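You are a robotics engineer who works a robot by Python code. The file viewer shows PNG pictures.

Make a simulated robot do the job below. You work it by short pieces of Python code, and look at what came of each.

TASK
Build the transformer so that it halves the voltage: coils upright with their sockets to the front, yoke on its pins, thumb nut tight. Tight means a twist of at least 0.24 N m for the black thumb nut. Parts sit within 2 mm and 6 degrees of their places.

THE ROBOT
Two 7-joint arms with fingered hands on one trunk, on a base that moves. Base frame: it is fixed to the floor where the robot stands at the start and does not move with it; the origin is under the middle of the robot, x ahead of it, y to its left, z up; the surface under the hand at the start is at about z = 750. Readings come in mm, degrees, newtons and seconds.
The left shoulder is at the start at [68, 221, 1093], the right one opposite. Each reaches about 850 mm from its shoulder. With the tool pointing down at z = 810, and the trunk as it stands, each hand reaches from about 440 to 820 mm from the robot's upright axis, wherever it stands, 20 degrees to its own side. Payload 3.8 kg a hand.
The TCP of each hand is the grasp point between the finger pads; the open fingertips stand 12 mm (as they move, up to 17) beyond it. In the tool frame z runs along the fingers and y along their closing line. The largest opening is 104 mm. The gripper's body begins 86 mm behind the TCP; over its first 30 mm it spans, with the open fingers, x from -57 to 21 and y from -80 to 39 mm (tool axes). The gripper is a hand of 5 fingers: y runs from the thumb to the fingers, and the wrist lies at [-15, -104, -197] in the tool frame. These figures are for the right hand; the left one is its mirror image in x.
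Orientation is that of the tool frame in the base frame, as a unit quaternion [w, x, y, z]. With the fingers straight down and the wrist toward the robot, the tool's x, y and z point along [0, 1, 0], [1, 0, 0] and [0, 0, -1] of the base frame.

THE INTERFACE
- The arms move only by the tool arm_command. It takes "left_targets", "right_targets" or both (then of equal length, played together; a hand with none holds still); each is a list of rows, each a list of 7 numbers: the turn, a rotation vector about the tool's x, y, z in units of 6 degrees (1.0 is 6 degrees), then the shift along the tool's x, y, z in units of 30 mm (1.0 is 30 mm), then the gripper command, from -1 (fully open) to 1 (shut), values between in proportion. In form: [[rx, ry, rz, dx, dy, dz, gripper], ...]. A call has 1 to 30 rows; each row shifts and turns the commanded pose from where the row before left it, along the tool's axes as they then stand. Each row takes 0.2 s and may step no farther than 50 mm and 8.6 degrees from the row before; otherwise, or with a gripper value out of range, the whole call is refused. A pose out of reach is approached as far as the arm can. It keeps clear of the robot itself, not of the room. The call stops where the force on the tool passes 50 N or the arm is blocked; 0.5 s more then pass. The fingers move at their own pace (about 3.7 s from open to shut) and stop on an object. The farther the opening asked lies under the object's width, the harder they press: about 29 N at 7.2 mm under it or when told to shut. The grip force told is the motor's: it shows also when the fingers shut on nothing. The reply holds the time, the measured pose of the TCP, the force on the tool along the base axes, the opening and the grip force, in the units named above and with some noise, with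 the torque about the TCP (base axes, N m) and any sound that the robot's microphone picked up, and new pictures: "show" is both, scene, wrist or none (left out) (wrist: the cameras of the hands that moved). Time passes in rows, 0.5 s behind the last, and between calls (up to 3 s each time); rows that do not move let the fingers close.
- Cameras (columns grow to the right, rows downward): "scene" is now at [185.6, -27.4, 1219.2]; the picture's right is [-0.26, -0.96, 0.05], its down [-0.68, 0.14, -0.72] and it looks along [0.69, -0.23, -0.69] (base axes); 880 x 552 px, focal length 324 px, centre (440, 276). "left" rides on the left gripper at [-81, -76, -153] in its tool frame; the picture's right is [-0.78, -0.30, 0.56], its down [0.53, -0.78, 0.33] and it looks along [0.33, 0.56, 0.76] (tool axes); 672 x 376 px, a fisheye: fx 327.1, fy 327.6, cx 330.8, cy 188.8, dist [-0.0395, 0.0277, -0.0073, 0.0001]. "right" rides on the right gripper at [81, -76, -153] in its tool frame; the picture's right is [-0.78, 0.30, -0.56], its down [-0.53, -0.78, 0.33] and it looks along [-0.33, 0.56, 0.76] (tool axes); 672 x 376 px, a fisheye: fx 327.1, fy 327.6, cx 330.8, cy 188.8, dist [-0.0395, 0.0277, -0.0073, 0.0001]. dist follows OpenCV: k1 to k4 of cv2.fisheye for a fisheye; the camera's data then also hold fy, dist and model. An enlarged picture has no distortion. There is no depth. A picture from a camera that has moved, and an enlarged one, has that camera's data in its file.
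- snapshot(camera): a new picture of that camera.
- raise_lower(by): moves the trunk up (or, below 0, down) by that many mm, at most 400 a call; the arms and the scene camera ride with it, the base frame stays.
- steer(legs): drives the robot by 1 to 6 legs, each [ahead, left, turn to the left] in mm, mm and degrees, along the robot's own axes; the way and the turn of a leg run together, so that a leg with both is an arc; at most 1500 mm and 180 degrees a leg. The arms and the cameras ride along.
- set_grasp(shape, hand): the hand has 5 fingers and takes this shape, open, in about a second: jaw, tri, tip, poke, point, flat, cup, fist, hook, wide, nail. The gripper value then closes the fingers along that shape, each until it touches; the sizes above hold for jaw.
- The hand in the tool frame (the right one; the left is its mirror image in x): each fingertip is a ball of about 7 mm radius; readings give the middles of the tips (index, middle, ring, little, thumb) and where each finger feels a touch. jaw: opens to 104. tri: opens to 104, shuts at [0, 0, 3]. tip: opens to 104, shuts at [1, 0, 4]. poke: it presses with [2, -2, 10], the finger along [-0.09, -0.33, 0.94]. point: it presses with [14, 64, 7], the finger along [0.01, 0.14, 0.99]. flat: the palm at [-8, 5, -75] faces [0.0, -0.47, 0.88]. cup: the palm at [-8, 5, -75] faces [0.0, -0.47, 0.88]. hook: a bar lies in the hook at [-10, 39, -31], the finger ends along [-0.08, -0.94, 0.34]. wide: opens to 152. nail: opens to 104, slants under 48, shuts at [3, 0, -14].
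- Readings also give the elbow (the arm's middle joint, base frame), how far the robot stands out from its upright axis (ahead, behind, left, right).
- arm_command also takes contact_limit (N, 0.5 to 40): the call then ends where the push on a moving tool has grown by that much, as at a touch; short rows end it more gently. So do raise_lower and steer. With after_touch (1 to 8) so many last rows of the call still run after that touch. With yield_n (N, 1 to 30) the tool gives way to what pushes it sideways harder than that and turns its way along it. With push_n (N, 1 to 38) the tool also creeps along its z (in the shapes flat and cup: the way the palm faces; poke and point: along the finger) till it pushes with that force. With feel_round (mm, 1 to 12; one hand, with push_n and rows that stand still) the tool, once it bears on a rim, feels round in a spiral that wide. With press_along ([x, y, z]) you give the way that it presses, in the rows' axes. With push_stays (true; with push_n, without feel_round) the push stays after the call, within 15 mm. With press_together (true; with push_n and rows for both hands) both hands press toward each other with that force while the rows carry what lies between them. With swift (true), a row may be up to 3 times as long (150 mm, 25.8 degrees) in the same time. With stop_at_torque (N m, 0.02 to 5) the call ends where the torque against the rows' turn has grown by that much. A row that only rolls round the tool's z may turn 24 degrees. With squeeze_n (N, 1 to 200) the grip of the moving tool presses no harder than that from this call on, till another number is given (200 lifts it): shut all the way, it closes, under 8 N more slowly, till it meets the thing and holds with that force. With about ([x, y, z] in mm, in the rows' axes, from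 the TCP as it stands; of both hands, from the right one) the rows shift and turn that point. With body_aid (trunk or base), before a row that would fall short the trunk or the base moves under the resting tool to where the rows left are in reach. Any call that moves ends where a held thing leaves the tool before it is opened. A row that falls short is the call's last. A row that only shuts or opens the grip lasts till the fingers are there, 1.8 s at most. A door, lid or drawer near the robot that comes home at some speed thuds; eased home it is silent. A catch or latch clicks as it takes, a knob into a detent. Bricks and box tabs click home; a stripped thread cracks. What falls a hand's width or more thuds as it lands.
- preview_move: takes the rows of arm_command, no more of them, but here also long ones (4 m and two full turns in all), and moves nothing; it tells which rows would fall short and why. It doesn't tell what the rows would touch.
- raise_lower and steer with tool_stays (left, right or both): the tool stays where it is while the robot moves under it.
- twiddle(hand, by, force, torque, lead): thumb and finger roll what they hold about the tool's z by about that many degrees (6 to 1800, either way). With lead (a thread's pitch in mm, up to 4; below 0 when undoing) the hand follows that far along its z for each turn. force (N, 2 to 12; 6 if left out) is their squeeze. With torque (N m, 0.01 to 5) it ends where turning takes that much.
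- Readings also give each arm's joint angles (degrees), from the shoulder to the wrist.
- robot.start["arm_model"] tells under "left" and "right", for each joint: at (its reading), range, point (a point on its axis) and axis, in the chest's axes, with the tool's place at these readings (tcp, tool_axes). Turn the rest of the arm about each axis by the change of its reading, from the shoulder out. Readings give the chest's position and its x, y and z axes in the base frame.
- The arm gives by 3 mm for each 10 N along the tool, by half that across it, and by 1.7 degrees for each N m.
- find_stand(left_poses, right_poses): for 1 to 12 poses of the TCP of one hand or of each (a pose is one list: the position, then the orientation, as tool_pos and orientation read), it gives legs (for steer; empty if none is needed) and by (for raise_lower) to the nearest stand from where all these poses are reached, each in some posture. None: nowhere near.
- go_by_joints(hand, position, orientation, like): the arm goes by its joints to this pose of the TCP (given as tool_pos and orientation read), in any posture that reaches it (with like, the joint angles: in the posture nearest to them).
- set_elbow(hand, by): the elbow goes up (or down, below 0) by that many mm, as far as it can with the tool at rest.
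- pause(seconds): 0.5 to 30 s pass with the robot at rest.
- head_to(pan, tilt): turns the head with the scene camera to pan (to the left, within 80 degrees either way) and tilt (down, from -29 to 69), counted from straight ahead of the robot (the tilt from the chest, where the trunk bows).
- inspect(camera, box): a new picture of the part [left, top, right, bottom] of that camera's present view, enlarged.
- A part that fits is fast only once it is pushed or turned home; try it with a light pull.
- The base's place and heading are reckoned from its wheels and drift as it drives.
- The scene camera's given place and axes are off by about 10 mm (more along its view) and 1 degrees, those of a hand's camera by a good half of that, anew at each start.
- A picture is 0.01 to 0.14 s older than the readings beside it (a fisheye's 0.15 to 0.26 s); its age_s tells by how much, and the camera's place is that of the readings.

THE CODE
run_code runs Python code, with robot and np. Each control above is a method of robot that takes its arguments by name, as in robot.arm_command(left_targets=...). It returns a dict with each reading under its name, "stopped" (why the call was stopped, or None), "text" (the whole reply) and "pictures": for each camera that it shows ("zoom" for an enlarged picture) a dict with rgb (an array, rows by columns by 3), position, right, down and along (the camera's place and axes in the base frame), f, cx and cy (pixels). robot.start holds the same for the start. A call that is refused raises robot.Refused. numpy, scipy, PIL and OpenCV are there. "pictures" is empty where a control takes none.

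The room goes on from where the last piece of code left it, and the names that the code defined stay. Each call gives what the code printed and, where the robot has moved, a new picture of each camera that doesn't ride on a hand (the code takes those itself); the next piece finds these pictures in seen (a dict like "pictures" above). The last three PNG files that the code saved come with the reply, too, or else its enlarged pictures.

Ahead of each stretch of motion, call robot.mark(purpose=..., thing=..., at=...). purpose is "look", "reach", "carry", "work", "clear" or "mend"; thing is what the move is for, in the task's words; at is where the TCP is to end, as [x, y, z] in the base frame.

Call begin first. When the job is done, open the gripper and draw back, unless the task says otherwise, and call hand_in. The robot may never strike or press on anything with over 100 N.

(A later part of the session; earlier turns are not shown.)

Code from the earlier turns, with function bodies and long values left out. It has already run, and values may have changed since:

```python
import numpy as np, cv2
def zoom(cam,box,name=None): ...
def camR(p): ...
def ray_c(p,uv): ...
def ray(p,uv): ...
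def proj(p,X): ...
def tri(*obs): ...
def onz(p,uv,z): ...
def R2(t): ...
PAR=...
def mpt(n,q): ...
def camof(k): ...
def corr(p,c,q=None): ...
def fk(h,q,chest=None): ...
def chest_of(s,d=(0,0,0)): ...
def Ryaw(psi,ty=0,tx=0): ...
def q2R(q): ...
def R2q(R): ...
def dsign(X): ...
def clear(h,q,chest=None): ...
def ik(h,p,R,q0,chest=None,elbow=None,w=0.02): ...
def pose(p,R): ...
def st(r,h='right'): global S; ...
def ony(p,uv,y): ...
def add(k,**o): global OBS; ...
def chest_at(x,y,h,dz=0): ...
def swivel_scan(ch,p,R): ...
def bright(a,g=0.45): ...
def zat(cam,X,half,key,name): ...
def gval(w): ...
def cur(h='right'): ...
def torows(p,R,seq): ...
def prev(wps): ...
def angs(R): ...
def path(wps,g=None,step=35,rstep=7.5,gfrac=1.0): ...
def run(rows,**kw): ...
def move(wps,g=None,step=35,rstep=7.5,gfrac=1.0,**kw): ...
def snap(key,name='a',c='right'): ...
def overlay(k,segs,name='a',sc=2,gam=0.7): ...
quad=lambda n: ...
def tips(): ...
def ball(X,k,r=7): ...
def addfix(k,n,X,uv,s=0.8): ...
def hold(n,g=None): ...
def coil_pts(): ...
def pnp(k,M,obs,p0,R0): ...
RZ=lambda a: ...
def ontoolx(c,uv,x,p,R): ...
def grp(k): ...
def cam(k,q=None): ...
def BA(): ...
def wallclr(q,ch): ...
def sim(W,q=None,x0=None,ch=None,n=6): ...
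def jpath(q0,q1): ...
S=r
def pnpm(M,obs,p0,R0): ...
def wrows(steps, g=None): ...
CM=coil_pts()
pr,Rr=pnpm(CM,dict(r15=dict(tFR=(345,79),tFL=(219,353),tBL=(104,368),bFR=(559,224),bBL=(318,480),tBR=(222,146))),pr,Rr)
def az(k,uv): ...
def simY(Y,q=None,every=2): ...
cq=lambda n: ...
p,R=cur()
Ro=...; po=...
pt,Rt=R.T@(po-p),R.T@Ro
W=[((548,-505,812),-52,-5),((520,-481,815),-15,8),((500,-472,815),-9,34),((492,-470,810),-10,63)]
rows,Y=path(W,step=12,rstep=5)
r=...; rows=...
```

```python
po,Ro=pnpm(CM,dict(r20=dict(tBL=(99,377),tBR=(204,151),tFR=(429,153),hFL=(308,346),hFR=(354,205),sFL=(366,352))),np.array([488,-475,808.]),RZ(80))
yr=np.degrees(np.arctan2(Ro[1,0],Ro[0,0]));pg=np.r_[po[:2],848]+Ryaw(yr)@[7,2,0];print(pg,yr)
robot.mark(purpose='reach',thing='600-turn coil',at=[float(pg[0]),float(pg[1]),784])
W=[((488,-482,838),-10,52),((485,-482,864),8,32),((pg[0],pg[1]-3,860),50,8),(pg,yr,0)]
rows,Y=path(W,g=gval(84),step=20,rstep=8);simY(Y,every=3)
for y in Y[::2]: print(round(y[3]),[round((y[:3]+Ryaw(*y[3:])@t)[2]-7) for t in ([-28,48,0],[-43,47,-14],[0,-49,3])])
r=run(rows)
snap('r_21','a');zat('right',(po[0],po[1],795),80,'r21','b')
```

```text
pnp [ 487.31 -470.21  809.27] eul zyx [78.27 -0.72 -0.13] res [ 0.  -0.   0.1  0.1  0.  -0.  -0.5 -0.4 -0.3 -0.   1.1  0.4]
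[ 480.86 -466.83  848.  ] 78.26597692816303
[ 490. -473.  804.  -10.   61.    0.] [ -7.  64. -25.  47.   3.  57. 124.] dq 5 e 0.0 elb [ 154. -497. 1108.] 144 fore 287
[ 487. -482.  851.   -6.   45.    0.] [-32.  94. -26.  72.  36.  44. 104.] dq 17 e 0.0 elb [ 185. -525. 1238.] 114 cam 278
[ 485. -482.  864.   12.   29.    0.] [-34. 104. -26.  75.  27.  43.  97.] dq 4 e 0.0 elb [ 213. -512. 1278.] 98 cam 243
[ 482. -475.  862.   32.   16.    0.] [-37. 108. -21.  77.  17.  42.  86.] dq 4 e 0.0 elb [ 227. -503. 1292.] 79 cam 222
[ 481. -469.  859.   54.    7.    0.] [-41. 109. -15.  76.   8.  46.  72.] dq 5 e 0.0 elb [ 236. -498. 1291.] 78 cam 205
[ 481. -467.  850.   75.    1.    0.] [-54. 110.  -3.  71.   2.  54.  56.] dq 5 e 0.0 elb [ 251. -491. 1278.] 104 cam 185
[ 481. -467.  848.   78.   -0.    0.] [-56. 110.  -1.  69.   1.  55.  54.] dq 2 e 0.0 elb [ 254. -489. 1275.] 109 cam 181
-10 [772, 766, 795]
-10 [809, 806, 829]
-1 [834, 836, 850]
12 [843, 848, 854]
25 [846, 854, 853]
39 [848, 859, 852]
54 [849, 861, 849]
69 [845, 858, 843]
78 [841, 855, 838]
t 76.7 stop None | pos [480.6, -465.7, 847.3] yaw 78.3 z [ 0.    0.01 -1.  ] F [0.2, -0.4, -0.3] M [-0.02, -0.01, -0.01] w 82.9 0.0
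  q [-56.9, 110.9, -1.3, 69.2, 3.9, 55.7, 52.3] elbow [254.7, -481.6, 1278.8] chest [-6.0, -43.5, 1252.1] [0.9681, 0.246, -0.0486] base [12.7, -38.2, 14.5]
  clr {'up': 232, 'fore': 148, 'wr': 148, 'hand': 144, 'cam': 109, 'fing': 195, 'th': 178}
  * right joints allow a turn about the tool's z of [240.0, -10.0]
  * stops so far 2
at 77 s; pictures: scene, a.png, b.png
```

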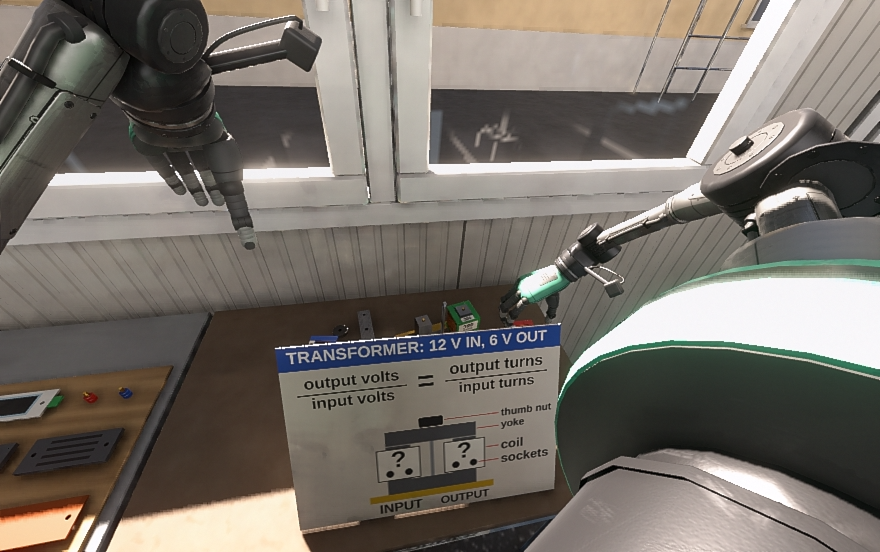

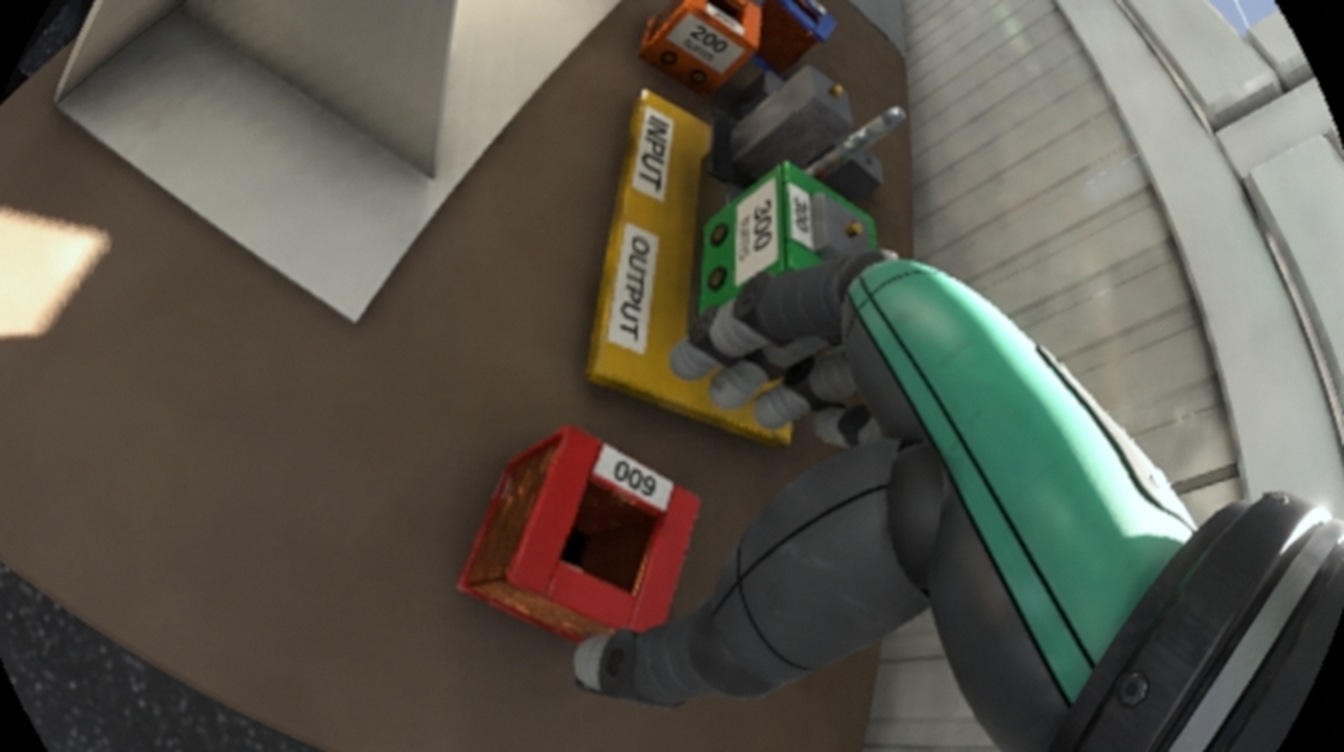

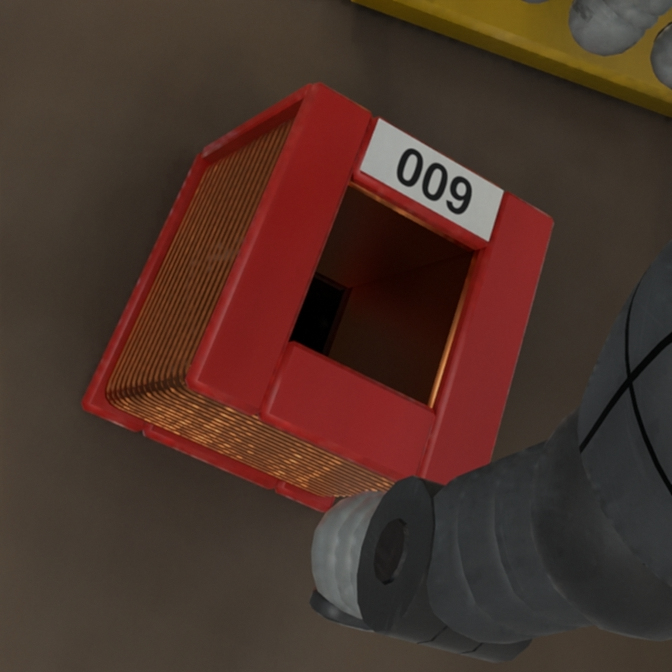

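```python
po,Ro=pnpm(CM,dict(r21=dict(tBL=(317,80),tBR=(556,219),tFL=(187,378),hFL=(291,339),hFR=(437,409),bFL=(79,408),bBL=(199,155),bFR=(331,514))),po,Ro)
yr=np.degrees(np.arctan2(Ro[1,0],Ro[0,0]));pg=np.r_[po[:2],783]+Ryaw(yr)@[8,2.5,0];print(pg,yr)
W=[(pg,yr),((pg[0],pg[1],860),yr),((490,-400,950),110),((520,-300,965),160),((546,-248,950),181),((546,-248,827),181)]
sim(W);prev(W)
ch=chest_of(S);q0=np.array(S['right_joint angles'])
for like in ([15,79,-34,63,-50,70,76.],[-10,79,-10,63,-50,70,76.],[60,79,-90,63,-40,70,76.]):
    q1,e=ik('right',cur()[0],Ryaw(yr),np.array(like),ch);print('same pose',q1,e);jpath(q0,q1)
```

```text
pnp [ 487.07 -470.11  808.08] eul zyx [79.84 -0.08 -1.02] res [-0.2 -0.1 -0.   0.   0.1  0.7 -0.1 -0.5  0.1 -0.1  0.3  0.1  0.2 -0.2 -0.8  0.2]
[ 479.63 -466.23  783.  ] 79.8372051972693
(array([ 479.63, -466.23,  783.  ]), np.float64(79.8372051972693)) [-66. 114.  -0.  72.  14.  45.  42.] err 24.9 elb [ 269. -478. 1265.] sign 101 cam wall 182
((np.float64(479.6341726898017), np.float64(-466.23381417952925), 860), np.float64(79.8372051972693)) [-54. 116.  -9.  70.  11.  57.  49.] err 17.6 elb [ 267. -475. 1293.] sign 104 cam wall 180
((490, -400, 950), 110) [-44. 129. -10.  76.   0.  71.  42.] err 0.0 elb [ 289. -435. 1352.] sign 106 hand wall 132
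((520, -300, 965), 160) [-59. 147.   8.  68. -13.  86.  21.] err 0.0 elb [ 349. -342. 1343.] sign 93 fing wall 82
((546, -248, 950), 181) [-66. 147.  28.  66. -33.  89.  18.] err 12.9 elb [ 360. -331. 1317.] sign 90 hand wall 75
((546, -248, 827), 181) [-66. 147.  16.  79. -29.  60.  14.] err 61.0 elb [ 360. -336. 1314.] sign 80 hand wall 97
right hand would fall short: row 1, 5, 6 (row 1: joint 1 at its end (1 is at the shoulder); short by 40.0 mm and 1.0 degrees; another posture of the arm reaches the last pose; with body_aid the robot looks for a place from which the rows are in reach)
right fingertips at the last pose, as now bent (base frame): [[496.0, -256.0, 823.0], [497.0, -239.0, 823.0], [496.0, -222.0, 827.0], [498.0, -208.0, 841.0], [594.0, -248.0, 824.0]]
same pose [ 11.21  81.57 -34.88  68.19 -46.89  65.25  76.52] 0.004717670652326676
[ 479. -466.  848.] cam [ 377. -532. 1011.] sign 109 cam wall 184 245
[ 476. -484.  860.] cam [ 372. -547. 1023.] sign 121 cam wall 187 243
[ 472. -499.  868.] cam [ 366. -558. 1031.] sign 131 cam wall 191 244
[ 467. -509.  873.] cam [ 360. -567. 1036.] sign 139 cam wall 195 246
[ 462. -515.  873.] cam [ 355. -572. 1037.] sign 143 hand wall 199 249
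[ 459. -516.  871.] cam [ 352. -573. 1035.] sign 142 hand wall 202 252
[ 458. -513.  867.] cam [ 352. -572. 1031.] sign 141 hand wall 202 254
[ 459. -506.  862.] cam [ 354. -567. 1025.] sign 138 cam wall 201 255
[ 463. -496.  856.] cam [ 360. -559. 1020.] sign 130 cam wall 196 254
[ 470. -482.  851.] cam [ 369. -547. 1015.] sign 121 cam wall 189 251
[ 481. -466.  847.] cam [ 381. -533. 1011.] sign 111 cam wall 179 244
same pose [ -1.81  75.92 -13.67  68.2  -57.15  69.59  80.2 ] 0.00598846047735534
[ 479. -466.  848.] cam [ 377. -532. 1011.] sign 109 cam wall 184 245
[ 476. -479.  859.] cam [ 373. -544. 1021.] sign 119 cam wall 186 246
[ 472. -489.  866.] cam [ 368. -554. 1028.] sign 127 cam wall 189 247
[ 467. -497.  870.] cam [ 363. -561. 1032.] sign 133 cam wall 192 250
[ 464. -501.  871.] cam [ 359. -566. 1033.] sign 137 cam wall 195 253
[ 461. -503.  870.] cam [ 357. -568. 1032.] sign 137 hand wall 197 255
[ 460. -501.  866.] cam [ 357. -567. 1029.] sign 137 hand wall 197 257
[ 461. -496.  862.] cam [ 359. -563. 1025.] sign 134 cam wall 196 257
[ 465. -489.  857.] cam [ 364. -556. 1020.] sign 128 cam wall 192 255
[ 471. -478.  852.] cam [ 371. -546. 1015.] sign 120 cam wall 187 252
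[ 481. -466.  847.] cam [ 381. -533. 1011.] sign 111 cam wall 179 244
same pose [ 58.36  84.67 -90.2   68.18 -35.91  61.58  71.87] 0.003922268146926701
[ 479. -466.  848.] cam [ 377. -532. 1011.] sign 109 cam wall 184 245
[ 475. -500.  867.] cam [ 368. -556. 1030.] sign 130 cam wall 190 240
[ 467. -525.  878.] cam [ 356. -574. 1041.] sign 147 cam wall 200 241
[ 456. -542.  882.] cam [ 343. -586. 1045.] sign 152 hand wall 211 245
[ 447. -549.  879.] cam [ 333. -592. 1042.] sign 153 hand wall 220 252
[ 441. -548.  872.] cam [ 328. -593. 1035.] sign 151 hand wall 226 258
[ 439. -538.  863.] cam [ 328. -587. 1026.] sign 148 hand wall 226 262
[ 442. -523.  854.] cam [ 333. -577. 1017.] sign 145 hand wall 221 263
[ 450. -505.  847.] cam [ 345. -564. 1010.] sign 136 cam wall 211 261
[ 464. -485.  845.] cam [ 361. -549. 1008.] sign 122 cam wall 197 255
[ 481. -466.  847.] cam [ 381. -533. 1011.] sign 111 cam wall 179 244
at 77 s; pictures: scene
```

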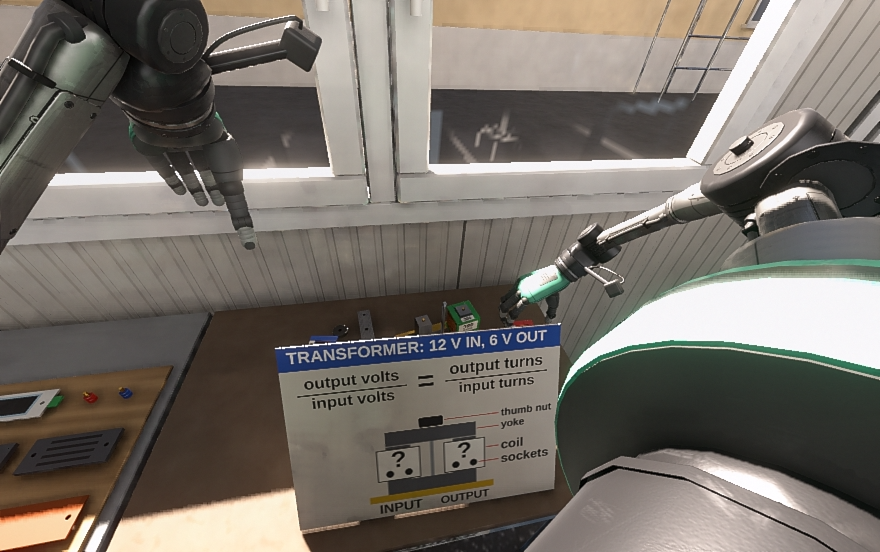

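```python
robot.mark(purpose='reach',thing='600-turn coil',at=[float(pg[0]),float(pg[1]),783])
pp=np.r_[pg[:2],843];q1,e=ik('right',pp,Ryaw(yr),np.array([18,80,-42,66,-45,65,76.]),ch);print(q1,e)
r=robot.go_by_joints(hand='right',position=[float(x) for x in pp],orientation=R2q(Ryaw(yr)),like=[float(x) for x in q1]);st(r)
W2=W+[((546,-248,930),181),((600,-170,900),130),((635,-126,830),85),((635,-126,765),85),((635,-126,850),85),((549,-288,940),181),((549,-288,875),181),((549,-288,940),181),((665,-66,830),50),((665,-66,759),50),((665,-66,850),50),((549,-288,920),90)]
sim(W2);prev(W2)
```

```text
[ 16.82  82.09 -42.44  67.7  -44.73  64.29  75.2 ] 0.0013125994929497288
t 79.6 stop None | pos [480.4, -465.2, 845.0] yaw 79.8 z [ 0.  0. -1.] F [0.6, 0.4, -0.1] M [-0.02, -0.01, 0.04] w 82.9 0.1
  q [12.1, 82.0, -36.8, 68.4, -45.9, 64.6, 76.0] elbow [189.0, -518.0, 1194.6] chest [-4.3, -44.0, 1249.9] [0.968, 0.246, -0.0494] base [12.7, -38.2, 14.5]
  clr {'up': 210, 'fore': 135, 'wr': 150, 'hand': 147, 'cam': 112, 'fing': 198, 'th': 182}
  * stops so far 2
(array([ 479.63, -466.23,  783.  ]), np.float64(79.8372051972693)) [ 16.  72. -39.  58. -52.  65.  72.] err 0.0 elb [ 201. -500. 1147.] sign 105 fore wall 179
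((np.float64(479.6341726898017), np.float64(-466.23381417952925), 860), np.float64(79.8372051972693)) [ 12.  85. -37.  71. -43.  64.  76.] err 0.0 elb [ 189. -522. 1210.] sign 110 cam wall 180
((490, -400, 950), 110) [ 30.  78. -33.  77. -63.  92.  76.] err 0.0 elb [ 214. -508. 1192.] sign 106 hand wall 132
((520, -300, 965), 160) [ 66.  56. -62.  68. -78. 115.  49.] err 0.0 elb [ 311. -426. 1176.] sign 93 fing wall 82
((546, -248, 950), 181) [ 78.  43. -82.  58. -80. 115.  31.] err 0.0 elb [ 353. -364. 1193.] sign 93 fing wall 72
((546, -248, 827), 181) [ 69.  32. -86.  38. -84. 104.  19.] err 0.0 elb [ 355. -314. 1144.] sign 69 fore wall 72
((546, -248, 930), 181) [ 77.  42. -83.  56. -80. 113.  30.] err 0.0 elb [ 353. -360. 1186.] sign 78 hand wall 72
((600, -170, 900), 130) [ 73.  31. -75.  35. -70.  94.  65.] err 0.0 elb [ 364. -308. 1166.] sign 95 up wall 42
((635, -126, 830), 85) [ 63.  35. -73.  45. -69.  60. 103.] err 0.0 elb [ 344. -331. 1130.] sign 56 fore wall 46
((635, -126, 765), 85) [ 62.  19. -70.  16. -66.  61.  85.] err 0.0 elb [ 348. -254. 1110.] sign 25 fore wall 81
((635, -126, 850), 85) [ 65.  37. -73.  49. -70.  60. 106.] err 0.0 elb [ 344. -342. 1138.] sign 31 up wall 81
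((549, -288, 940), 181) [ 78.  46. -83.  56. -82. 115.  25.] err 0.0 elb [ 346. -377. 1192.] sign 75 hand wall 40
((549, -288, 875), 181) [ 72.  41. -85.  47. -84. 109.  20.] err 0.0 elb [ 349. -356. 1167.] sign 96 up wall 62
((549, -288, 940), 181) [ 78.  46. -83.  56. -82. 115.  25.] err 0.0 elb [ 346. -377. 1192.] sign 100 hand wall 62
((665, -66, 830), 50) [ 66.  34. -81.  57. -93.  36. 161.] err 0.0 elb [ 348. -325. 1134.] sign 56 fore wall 40
((665, -66, 759), 50) [ 59.  24. -77.  39. -86.  32. 145.] err 0.0 elb [ 340. -279. 1100.] sign 11 fore wall 126
((665, -66, 850), 50) [ 67.  36. -81.  60. -95.  38. 164.] err 0.0 elb [ 349. -333. 1143.] sign 21 fore wall 126
((549, -288, 920), 90) [ 59.  71. -68.  80. -61.  67. 100.] err 0.0 elb [ 256. -483. 1191.] sign 72 cam wall 126
right hand would fall short: row 10 (row 10: the arm is stretched; short by 4.0 mm and 0.0 degrees; another posture of the arm reaches the last pose; with body_aid the robot looks for a place from which the rows are in reach)
right fingertips at the last pose, as now bent (base frame): [[542.0, -240.0, 914.0], [559.0, -241.0, 914.0], [576.0, -240.0, 918.0], [590.0, -242.0, 932.0], [548.0, -338.0, 915.0]]
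at 80 s; pictures: scene
```

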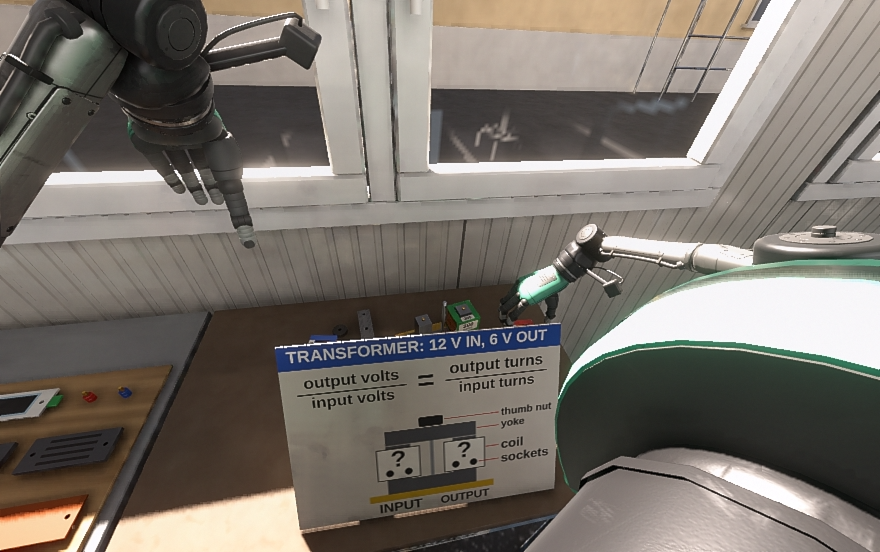

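```python
pg[2]=785
rows,Y=path([(pg,yr)],g=gval(76),step=16)
r=run(rows+hold(3,gval(38)),squeeze_n=20)
t=r.get('right_touch')
if t and all(t[i] is not None for i in (0,1,2,4)) and abs(t[4][2]-3)<2.5:
    robot.mark(purpose='carry',thing='600-turn coil onto the INPUT leg',at=[546,-248,830])
    p,R=cur();rows,Y=path([(p+[0,0,10],yr)],step=4);r=run(rows+hold(2))
zat('right',(po[0],po[1],805),105,'r22','b');print(S['right_fingertips'])
```

```text
t 82.5 stop None | pos [477.5, -469.4, 781.6] yaw 79.8 z [ 0.  0. -1.] F [0.2, -0.6, -0.1] M [0.02, 0.07, 0.05] w 48.1 19.5
  q [18.8, 72.5, -44.0, 57.3, -48.9, 64.7, 70.3] elbow [203.4, -496.4, 1149.4] chest [-4.4, -44.1, 1250.1] [0.968, 0.246, -0.0492] base [12.7, -38.2, 14.5]
  clr {'up': 167, 'fore': 107, 'wr': 172, 'hand': 176, 'cam': 130, 'fing': 227, 'th': 210}
  * left_mean force [-0.15, -0.32, -0.02]
  * right_mean force [-0.22, -0.06, 0.01]
  * right_touch [[5.2, 29.0, 4.0], [-10.6, 28.1, 3.7], [-28.6, 26.2, 0.4], None, [1.1, -27.8, 2.9]]
  * right joints allow a turn about the tool's z of [260.0, -260.0]
  * stops so far 2
t 84.0 stop None | pos [477.8, -467.9, 793.2] yaw 79.8 z [-0. -0. -1.] F [-0.1, -0.9, -3.9] M [-0.02, 0.07, -0.02] w 46.8 20.1
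  q [18.1, 74.7, -43.7, 59.9, -47.9, 64.3, 71.4] elbow [200.7, -504.5, 1161.1] chest [-4.0, -44.3, 1250.1] [0.968, 0.246, -0.0495] base [12.7, -38.2, 14.5]
  clr {'up': 177, 'fore': 113, 'wr': 168, 'hand': 170, 'cam': 126, 'fing': 221, 'th': 205}
  * left_mean force [0.26, 0.06, -0.21]
  * right_mean force [-0.27, 0.4, -4.03]
  * right_touch [[4.8, 29.0, 4.1], [-10.6, 28.3, 3.9], [-28.8, 25.7, 0.2], [-39.9, 25.5, -11.4], [0.5, -28.6, 2.3]]
  * right joints allow a turn about the tool's z of [250.0, -280.0]
  * stops so far 2
[[5.2, 33.2, 3.5], [-11.7, 31.5, 3.3], [-28.4, 31.9, 0.2], [-43.3, 30.2, -11.8], [0.6, -32.9, 2.6]]
at 84 s; pictures: scene, b.png
```

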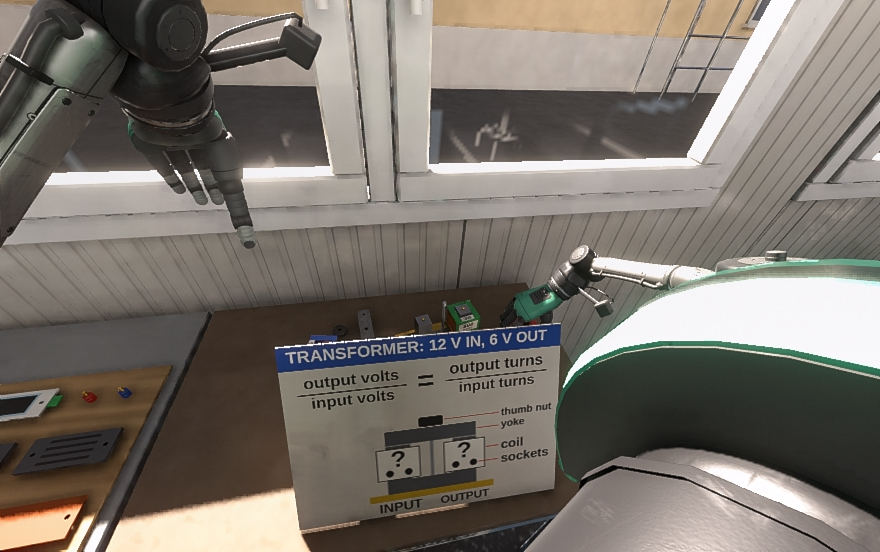

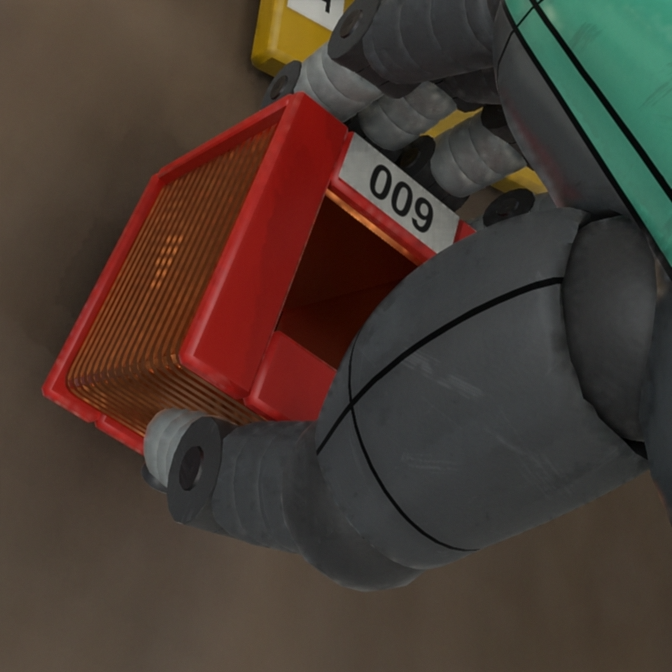

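```python
p,R=cur()
po,Ro=pnpm(CM,dict(r22=dict(tBL=(301,90),tFL=(181,356),hFL=(277,329),bFL=(40,393),bBL=(155,174),sFL=(245,398))),po+[0,0,11],Ro)
off=R.T@(po-p);dy=np.degrees(np.arctan2(Ro[1,0],Ro[0,0]))-angs(R)[0];print('in tool',off,dy)
yp=180.9-dy;legI=mpt('pinI',PAR);tg=legI-Ryaw(yp)@off;tg[2]=913;print(legI,tg,yp)
W=[((481,-465,860),84),((497,-395,945),118),((523,-305,957),160),((tg[0]-2,tg[1]-1,940),yp-1),(tg,yp)]
rows,Y=path(W,step=20,rstep=6.5);print(len(rows));pv=robot.preview_move(right_targets=rows[:30])['text'];print(pv)
if pv.startswith('every'):
    r=run(rows)
    snap('r_23','a');zat('right',(549,-262,850),125,'r23','b');zat('scene',(549,-265,880),45,'s23','c')
```

```text
pnp [ 486.26 -472.76  820.46] eul zyx [75.6  -0.07 -0.49] res [-0.  -0.1  0.1  0.1 -0.4 -0.4 -0.1 -0.2  0.1  0.2  0.3  0.4]
in tool [ -9.14  -3.4  -27.26] -4.18466523602072
[ 548.64 -239.58  864.9 ] [ 546.07 -248.99  913.  ] 185.08466523602073
23
every row is in reach
right fingertips at the last pose, as now bent (base frame): [[514.0, -257.0, 910.0], [513.0, -241.0, 910.0], [512.0, -224.0, 914.0], [512.0, -209.0, 926.0], [579.0, -246.0, 911.0]]
t 89.0 stop None | pos [545.8, -248.5, 913.2] yaw -174.6 z [-0.    0.01 -1.  ] F [0.5, 0.9, -4.6] M [0.01, -0.03, 0.0] w 46.4 20.4
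  q [77.6, 40.8, -87.7, 55.3, -79.9, 111.0, 24.8] elbow [353.4, -354.1, 1186.7] chest [-4.8, -43.0, 1250.9] [0.968, 0.246, -0.05] base [12.7, -38.2, 14.5]
  clr {'up': 116, 'fore': 119, 'wr': 162, 'hand': 99, 'cam': 236, 'fing': 113, 'th': 192}
  * right_touch [[6.3, 28.1, 3.6], [-10.9, 27.1, 3.9], [-27.1, 26.2, -0.4], [-40.2, 26.2, -11.4], [-0.9, -28.2, 2.9]]
  * right joints allow a turn about the tool's z of [140.0, -210.0]
  * stops so far 2
at 89 s; pictures: scene, a.png, b.png, c.png
```

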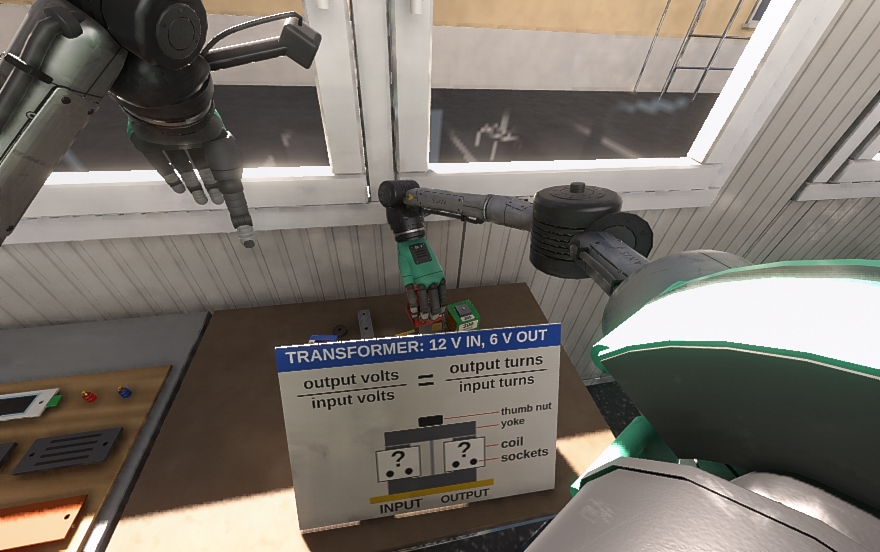

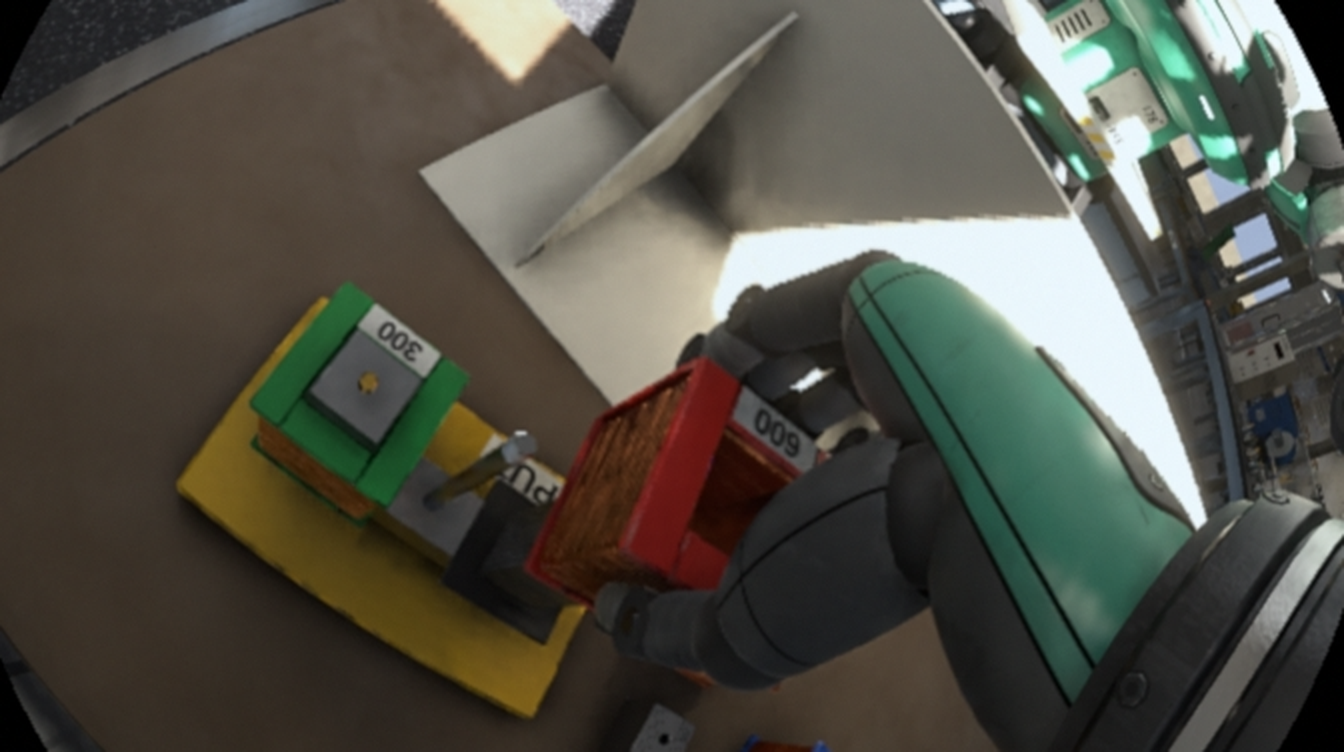

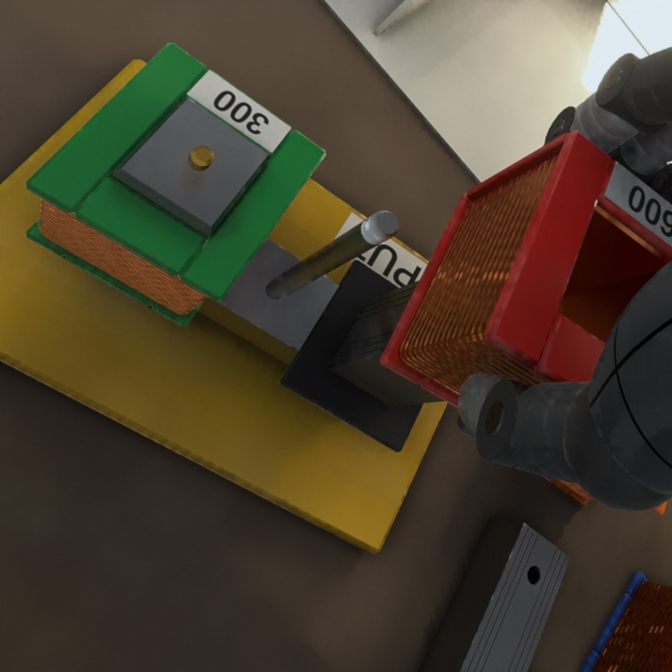

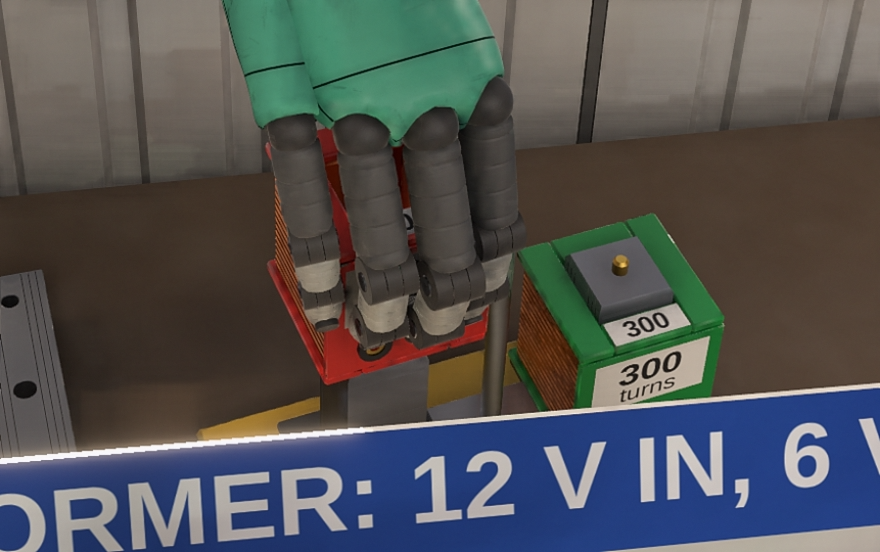

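```python
add('r23',pinO=(202,156),rod=(384,223),O_FR=(186,97),O_FL=(270,153),O_BL=(211,229),O_BR=(119,168),padI_FR=(354,260),padI_BR=(281,381),padI_BL=(400,449),plateBL=(380,549),plateFR=(138,57),yk2=(533,574),yk_FR=(526,523),yk_FL=(569,560))
add('s23',pinO=(621,259),O_BL=(567,254),O_BR=(637,236),O_FR=(673,291),O_FL=(600,310),yk1=(9,301),yk0=(25,389),yk_BR=(41,269))
BA()
o23=dict(tBL=(577,128),tFL=(486,329),hFL=(560,313),bFL=(378,360),bBL=(465,193),sFL=(536,364))
for ob in [dict(r23=o23,s23=dict(bBR=(324,385),bBL=(487,338),bFR=(267,269),tFR=(265,144))),dict(r23=o23)]:
    po,Ro=pnpm(CM,ob,np.array([549,-240,938.]),RZ(181));print('bottom',po+Ro@[0,0,-58],'leg',mpt('pinI',PAR))
cq=lambda n:[po+Ro@CM[n+c] for c in ['FL','FR','BR','BL']]
overlay('r23',[cq('t'),cq('b'),cq('h'),quad('padI_'),quad('Ib_'),quad('O_')],'a')
```

```text
rms 1.0535935683684663
cx=549.3(0.8)  cy=-287.5(0.6)  cth=0.9(0.2)  hs=48.0(0.1)  lw=14.4(0.1)  zt=858.8(1.2)  zp=864.8(1.2)  zr=898.2(1.2)  zpad=793.2(1.3)  pw=27.4(0.1)  zpl=762.1(1.4)  pb=99.3(0.3)  pf=59.4(0.3)  pk=58.5(0.4)  rx=602.3(0.6)  ry=-510.3(0.7)  rth=-11.5(0.3)  cw=28.7(0.1)  zc=807.8(1.3)  gx=446.9(0.6)  gy=-473.5(0.7)  gth=-17.9(0.3)  ch=15.4(0.1)  yx=635.0(1.4)  yy=-126.2(0.9)  yth=-4.8(0.3)  yl=62.9(0.3)  yw=14.6(0.2)  zy=778.6(1.4)  nx=665.4(2.5)  ny=-65.9(1.5)  zn=764.4(3.5)  zs=1014.8(1.8)  ztab=749.6(1.5)  right0=-1.3(0.9)  right1=-0.2(0.8)  right2=4.9(1.1)  right3=-0.3(0.2)  right4=-0.2(0.1)  right5=-0.4(0.2)
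('r_red', 'red_FL', (380, 163)) 3.8
('r9_grn', 'grn_BR', (163, 381)) 3.6
('scene', np.float64(119.8), np.float64(-70.0), np.float64(1379.7)) [-0.    0.12  0.44  0.03 -0.   -0.04]
('right', np.float64(628.8), np.float64(-323.0), np.float64(1067.1)) [ 0.8  -0.24 -1.64  0.02  0.01 -0.11]
('scene', np.float64(120.5), np.float64(-70.1), np.float64(1379.4)) [ 0.1  -0.06 -0.02  0.02  0.01  0.02]
pnp [ 545.53 -237.98  940.41] eul zyx [-178.06   -0.55   -0.11] res [-0.5  0.8  0.5  0.8 -0.9 -1.   0.4 -1.1  0.  -0.2 -0.  -0.1  0.2 -0.  -0.9 -0.   0.2 -0.6 -0.3  0.1]
bottom [ 544.97 -237.89  882.42] leg [ 548.53 -239.5   864.84]
pnp [ 547.49 -239.73  944.41] eul zyx [-178.87    0.15   -0.91] res [ 0.  -0.1  0.2  0.5 -0.5 -1.2 -0.2 -0.1  0.2  0.2  0.1  0.1]
bottom [ 547.63 -238.8   886.41] leg [ 548.53 -239.5   864.84]
at 89 s; pictures: a.png
```

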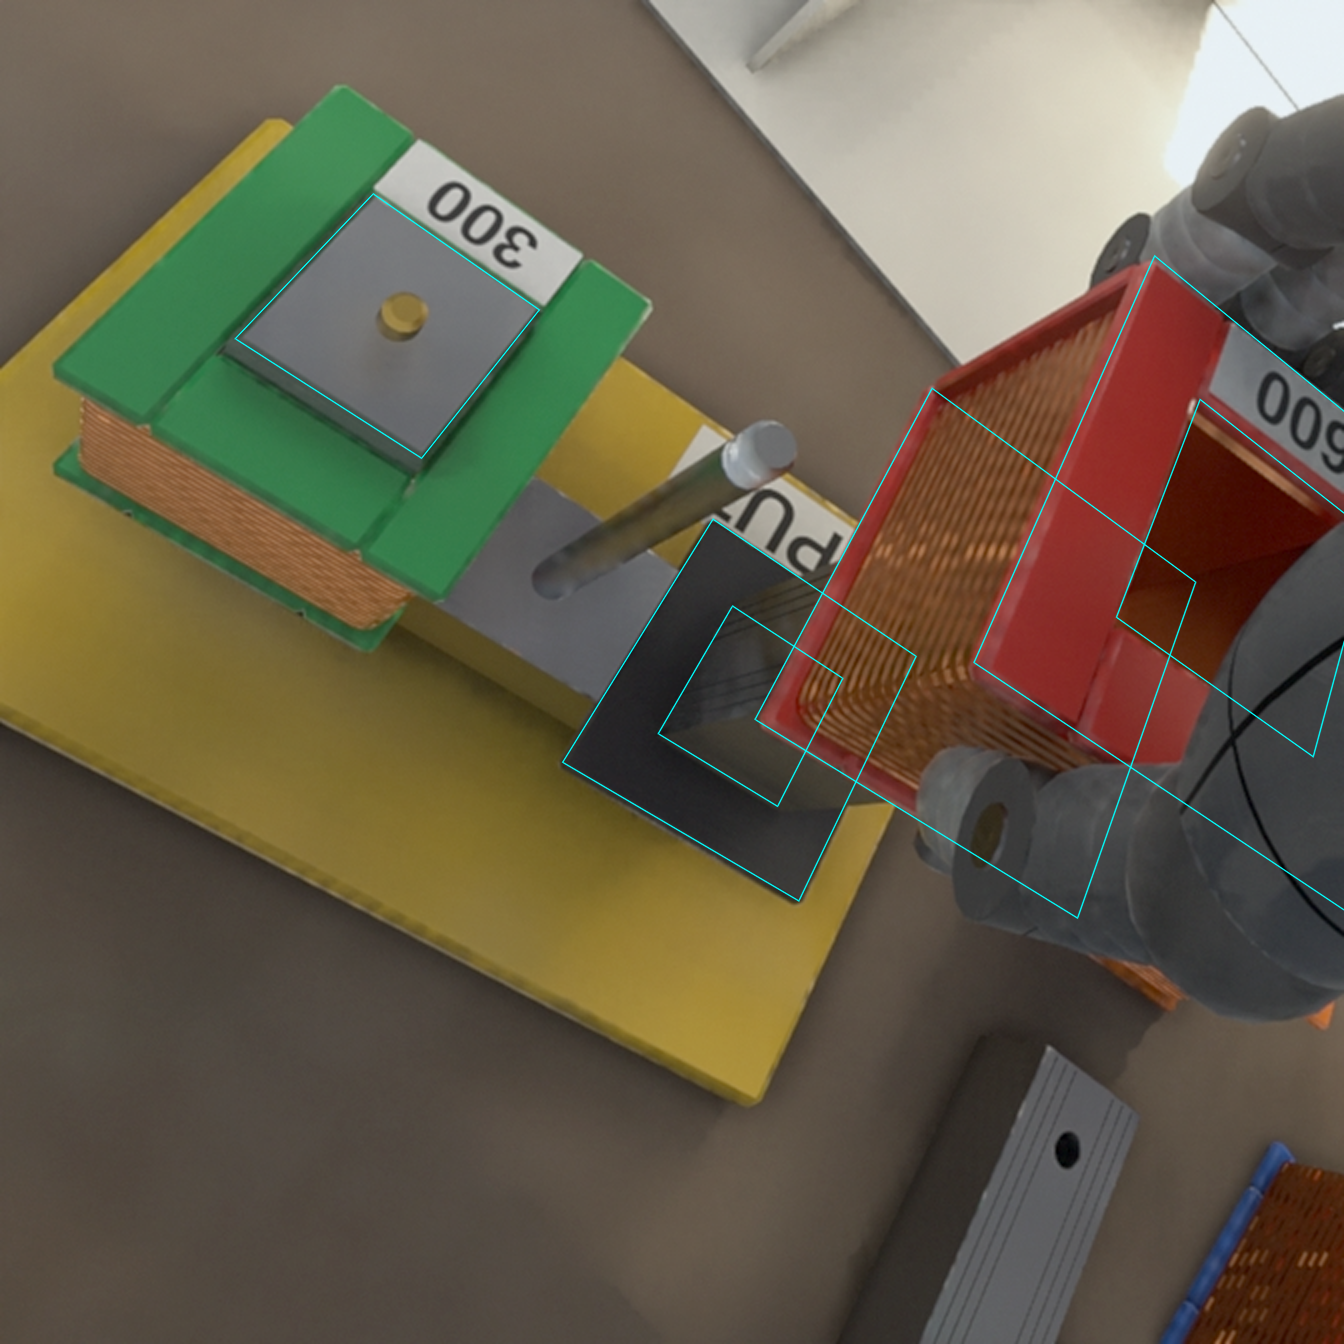

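```python
pG,RG=pnpm(CM,dict(r23=dict(tBL=(169,40),tBR=(327,152),tFR=(221,297),tFL=(25,183),bFL=(25,237),bFR=(185,328))),np.array([550,-335,851.]),RZ(181));print(mpt('pinO',PAR))
steps=[(0.65,-0.43,-6.6)]*3+[(0,0,-1.5)]*6+[(0,0,-5.4)]*10+[(0,0,-1.3)]*10
r=run(wrows(steps),contact_limit=3.5)
zat('right',(549,-262,830),125,'r24','b');zat('scene',(549,-265,880),45,'s24','c');
```

```text
pnp [ 549.77 -336.    854.4 ] eul zyx [-178.42    0.93   -0.57] res [ 0.2  0.3 -0.3 -0.6  0.1  0.5 -0.1 -0.2 -0.   0.   0.  -0.1]
[ 550.04 -335.47  864.84]
t 91.0 stop stopped in row 6 (right hand): the force on the tool changed by as much as was asked; the commanded pose now lies on the row's line, as far along as the tool got | pos [549.3, -249.1, 892.4] yaw -174.6 z [-0.    0.01 -1.  ] F [1.1, 0.6, -4.1] M [-0.02, 0.04, 0.04] w 46.4 19.5
  q [76.0, 38.6, -88.2, 51.1, -80.9, 109.3, 22.3] elbow [358.0, -343.2, 1178.5] chest [-4.8, -43.0, 1250.9] [0.968, 0.246, -0.05] base [12.7, -38.2, 14.5]
  clr {'up': 107, 'fore': 109, 'wr': 164, 'hand': 106, 'cam': 236, 'fing': 126, 'th': 199}
  * right_touch [[6.1, 27.2, 3.9], [-10.6, 27.4, 4.0], [-27.8, 25.9, 0.8], [-41.0, 25.9, -11.8], [-0.1, -27.8, 3.1]]
  * right joints allow a turn about the tool's z of [140.0, -200.0]
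  * stops so far 2
  * stopped in row 6 (right hand) the force on the tool changed by as much as was asked; the commanded pose now lies on the row's line, as far along as the tool got
at 91 s; pictures: scene, b.png, c.png
```

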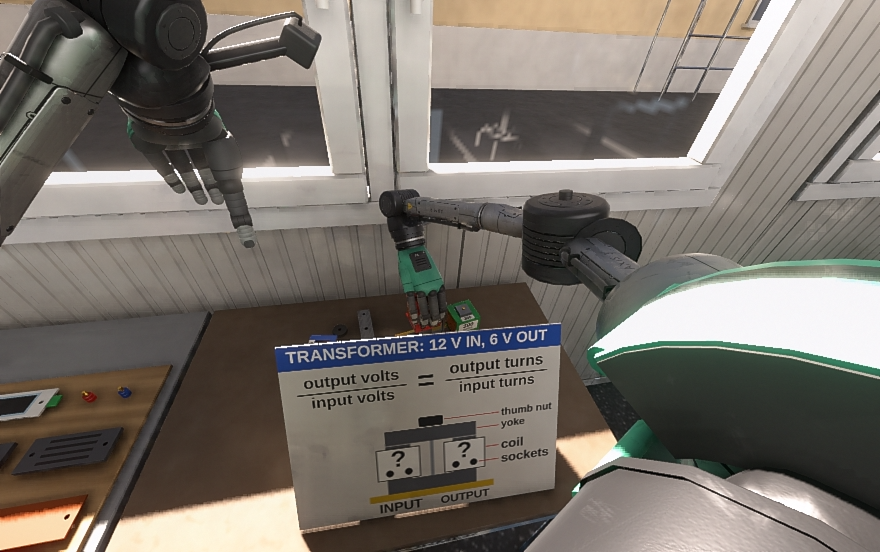

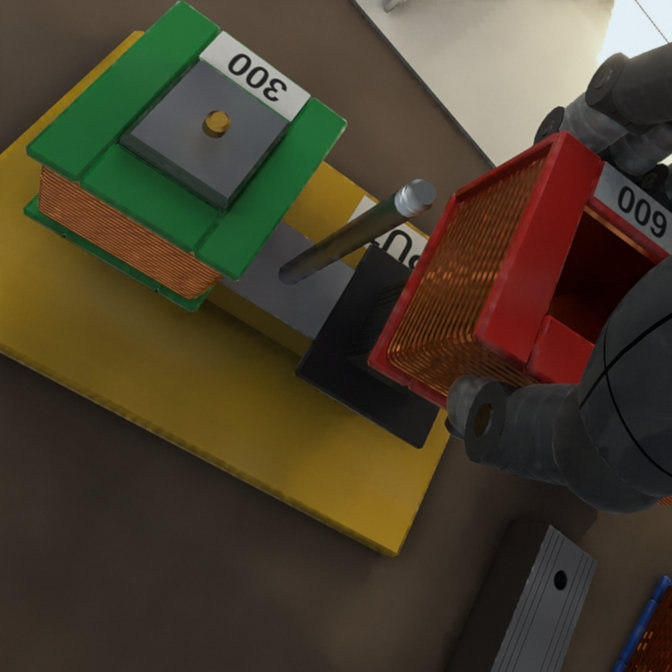

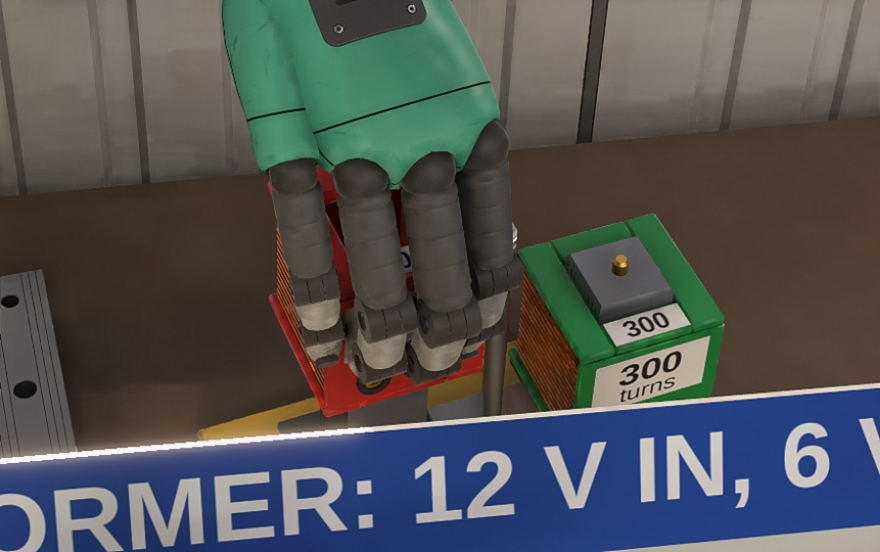

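```python
add('r24',pinO=(218,121),rod=(421,193),O_FR=(198,58),O_FL=(291,121),O_BL=(229,203),O_BR=(127,134),padI_FR=(372,243),padI_BR=(296,372),padI_BL=(421,446),plateBL=(398,554),plateFR=(137,29),yk2=(560,580),yk_FR=(552,525),yk_FL=(598,564))
BA()
o24=dict(tBL=(565,129),tFL=(473,332),hFL=(546,314),bFL=(365,362),bBL=(452,194),sFL=(522,366))
for ob in [dict(r24=o24,s24=dict(bBR=(325,418),bBL=(484,370),bFR=(269,302),tFR=(267,176))),dict(r24=o24)]:
    po,Ro=pnpm(CM,ob,np.array([549,-240,918.]),RZ(181));print('bottom',po+Ro@[0,0,-58],'leg',mpt('pinI',PAR))
L=mpt('pinI',PAR)
for k,uv in [('r24',(365,362)),('r24',(452,194)),('s24',(325,418)),('s24',(484,370)),('s24',(269,302))]:
    print(k,[R2(-0.9)@(onz(cam(k),uv,z)-L)[:2] for z in (860,861.5)])
ideal=lambda z,w=28.7:[np.r_[L[:2]+R2(.9)@[a*w,b*w],z] for a,b in[(-1,1),(-1,-1),(1,-1),(1,1)]]
zat('right',(555,-262,865),62,'r24z',None);zat('scene',(549,-240,865),22,'s24z',None)
overlay('r24z',[ideal(860),ideal(863),quad('padI_'),quad('Ib_')],'a');overlay('s24z',[ideal(860),ideal(863),quad('I_'),quad('Ib_')],'b')
```

```text
rms 1.0575095020017162
cx=549.4(0.7)  cy=-287.4(0.5)  cth=0.9(0.2)  hs=48.0(0.1)  lw=14.4(0.1)  zt=858.9(1.2)  zp=864.9(1.2)  zr=898.0(1.2)  zpad=793.3(1.3)  pw=27.4(0.1)  zpl=762.1(1.4)  pb=99.3(0.3)  pf=59.4(0.3)  pk=58.5(0.3)  rx=602.4(0.6)  ry=-510.3(0.7)  rth=-11.6(0.3)  cw=28.7(0.1)  zc=807.8(1.3)  gx=446.9(0.5)  gy=-473.4(0.7)  gth=-17.9(0.3)  ch=15.4(0.1)  yx=635.3(1.2)  yy=-126.1(0.9)  yth=-4.8(0.2)  yl=62.9(0.3)  yw=14.6(0.2)  zy=778.6(1.4)  nx=665.7(2.4)  ny=-65.8(1.4)  zn=764.4(3.4)  zs=1014.8(1.8)  ztab=749.6(1.5)  right0=-1.4(0.9)  right1=-0.3(0.7)  right2=4.9(1.0)  right3=-0.3(0.1)  right4=-0.1(0.1)  right5=-0.4(0.2)
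('r_red', 'red_FL', (380, 163)) 3.8
('r9_grn', 'grn_BR', (163, 381)) 3.6
('right', np.float64(628.8), np.float64(-323.0), np.float64(1067.1)) [ 0.97 -0.07 -1.7   0.   -0.   -0.1 ]
('scene', np.float64(120.5), np.float64(-70.1), np.float64(1379.4)) [ 0.1  -0.07 -0.05  0.02  0.01  0.02]
('right', np.float64(632.7), np.float64(-323.1), np.float64(1045.5)) [-0.48 -0.44  0.13 -0.01  0.03  0.02]
pnp [ 549.98 -239.98  918.36] eul zyx [-178.15   -0.53   -0.48] res [-0.4  0.2  0.2  0.8 -0.4 -0.7  0.2 -0.5  0.2 -0.1  0.3  0.3  0.1 -0.5 -1.   0.2  0.4 -0.7  0.3  1.9]
bottom [ 549.43 -239.51  860.37] leg [ 548.63 -239.4   864.87]
pnp [ 550.78 -240.64  919.88] eul zyx [-178.96    0.02   -0.79] res [-0.1 -0.   0.1  0.3 -0.3 -0.9 -0.3 -0.2  0.3  0.2  0.3  0.1]
bottom [ 550.79 -239.84  861.88] leg [ 548.63 -239.4   864.87]
r24 [array([ 30.53, -28.26]), array([ 30.94, -28.73])]
r24 [array([-27.3 , -29.25]), array([-26.41, -29.72])]
s24 [array([-28.22,  28.18]), array([-29.38,  28.58])]
s24 [array([-27.17, -30.55]), array([-28.33, -29.98])]
s24 [array([28.39, 29.62]), array([27.07, 30.02])]
at 91 s; pictures: a.png, b.png
```

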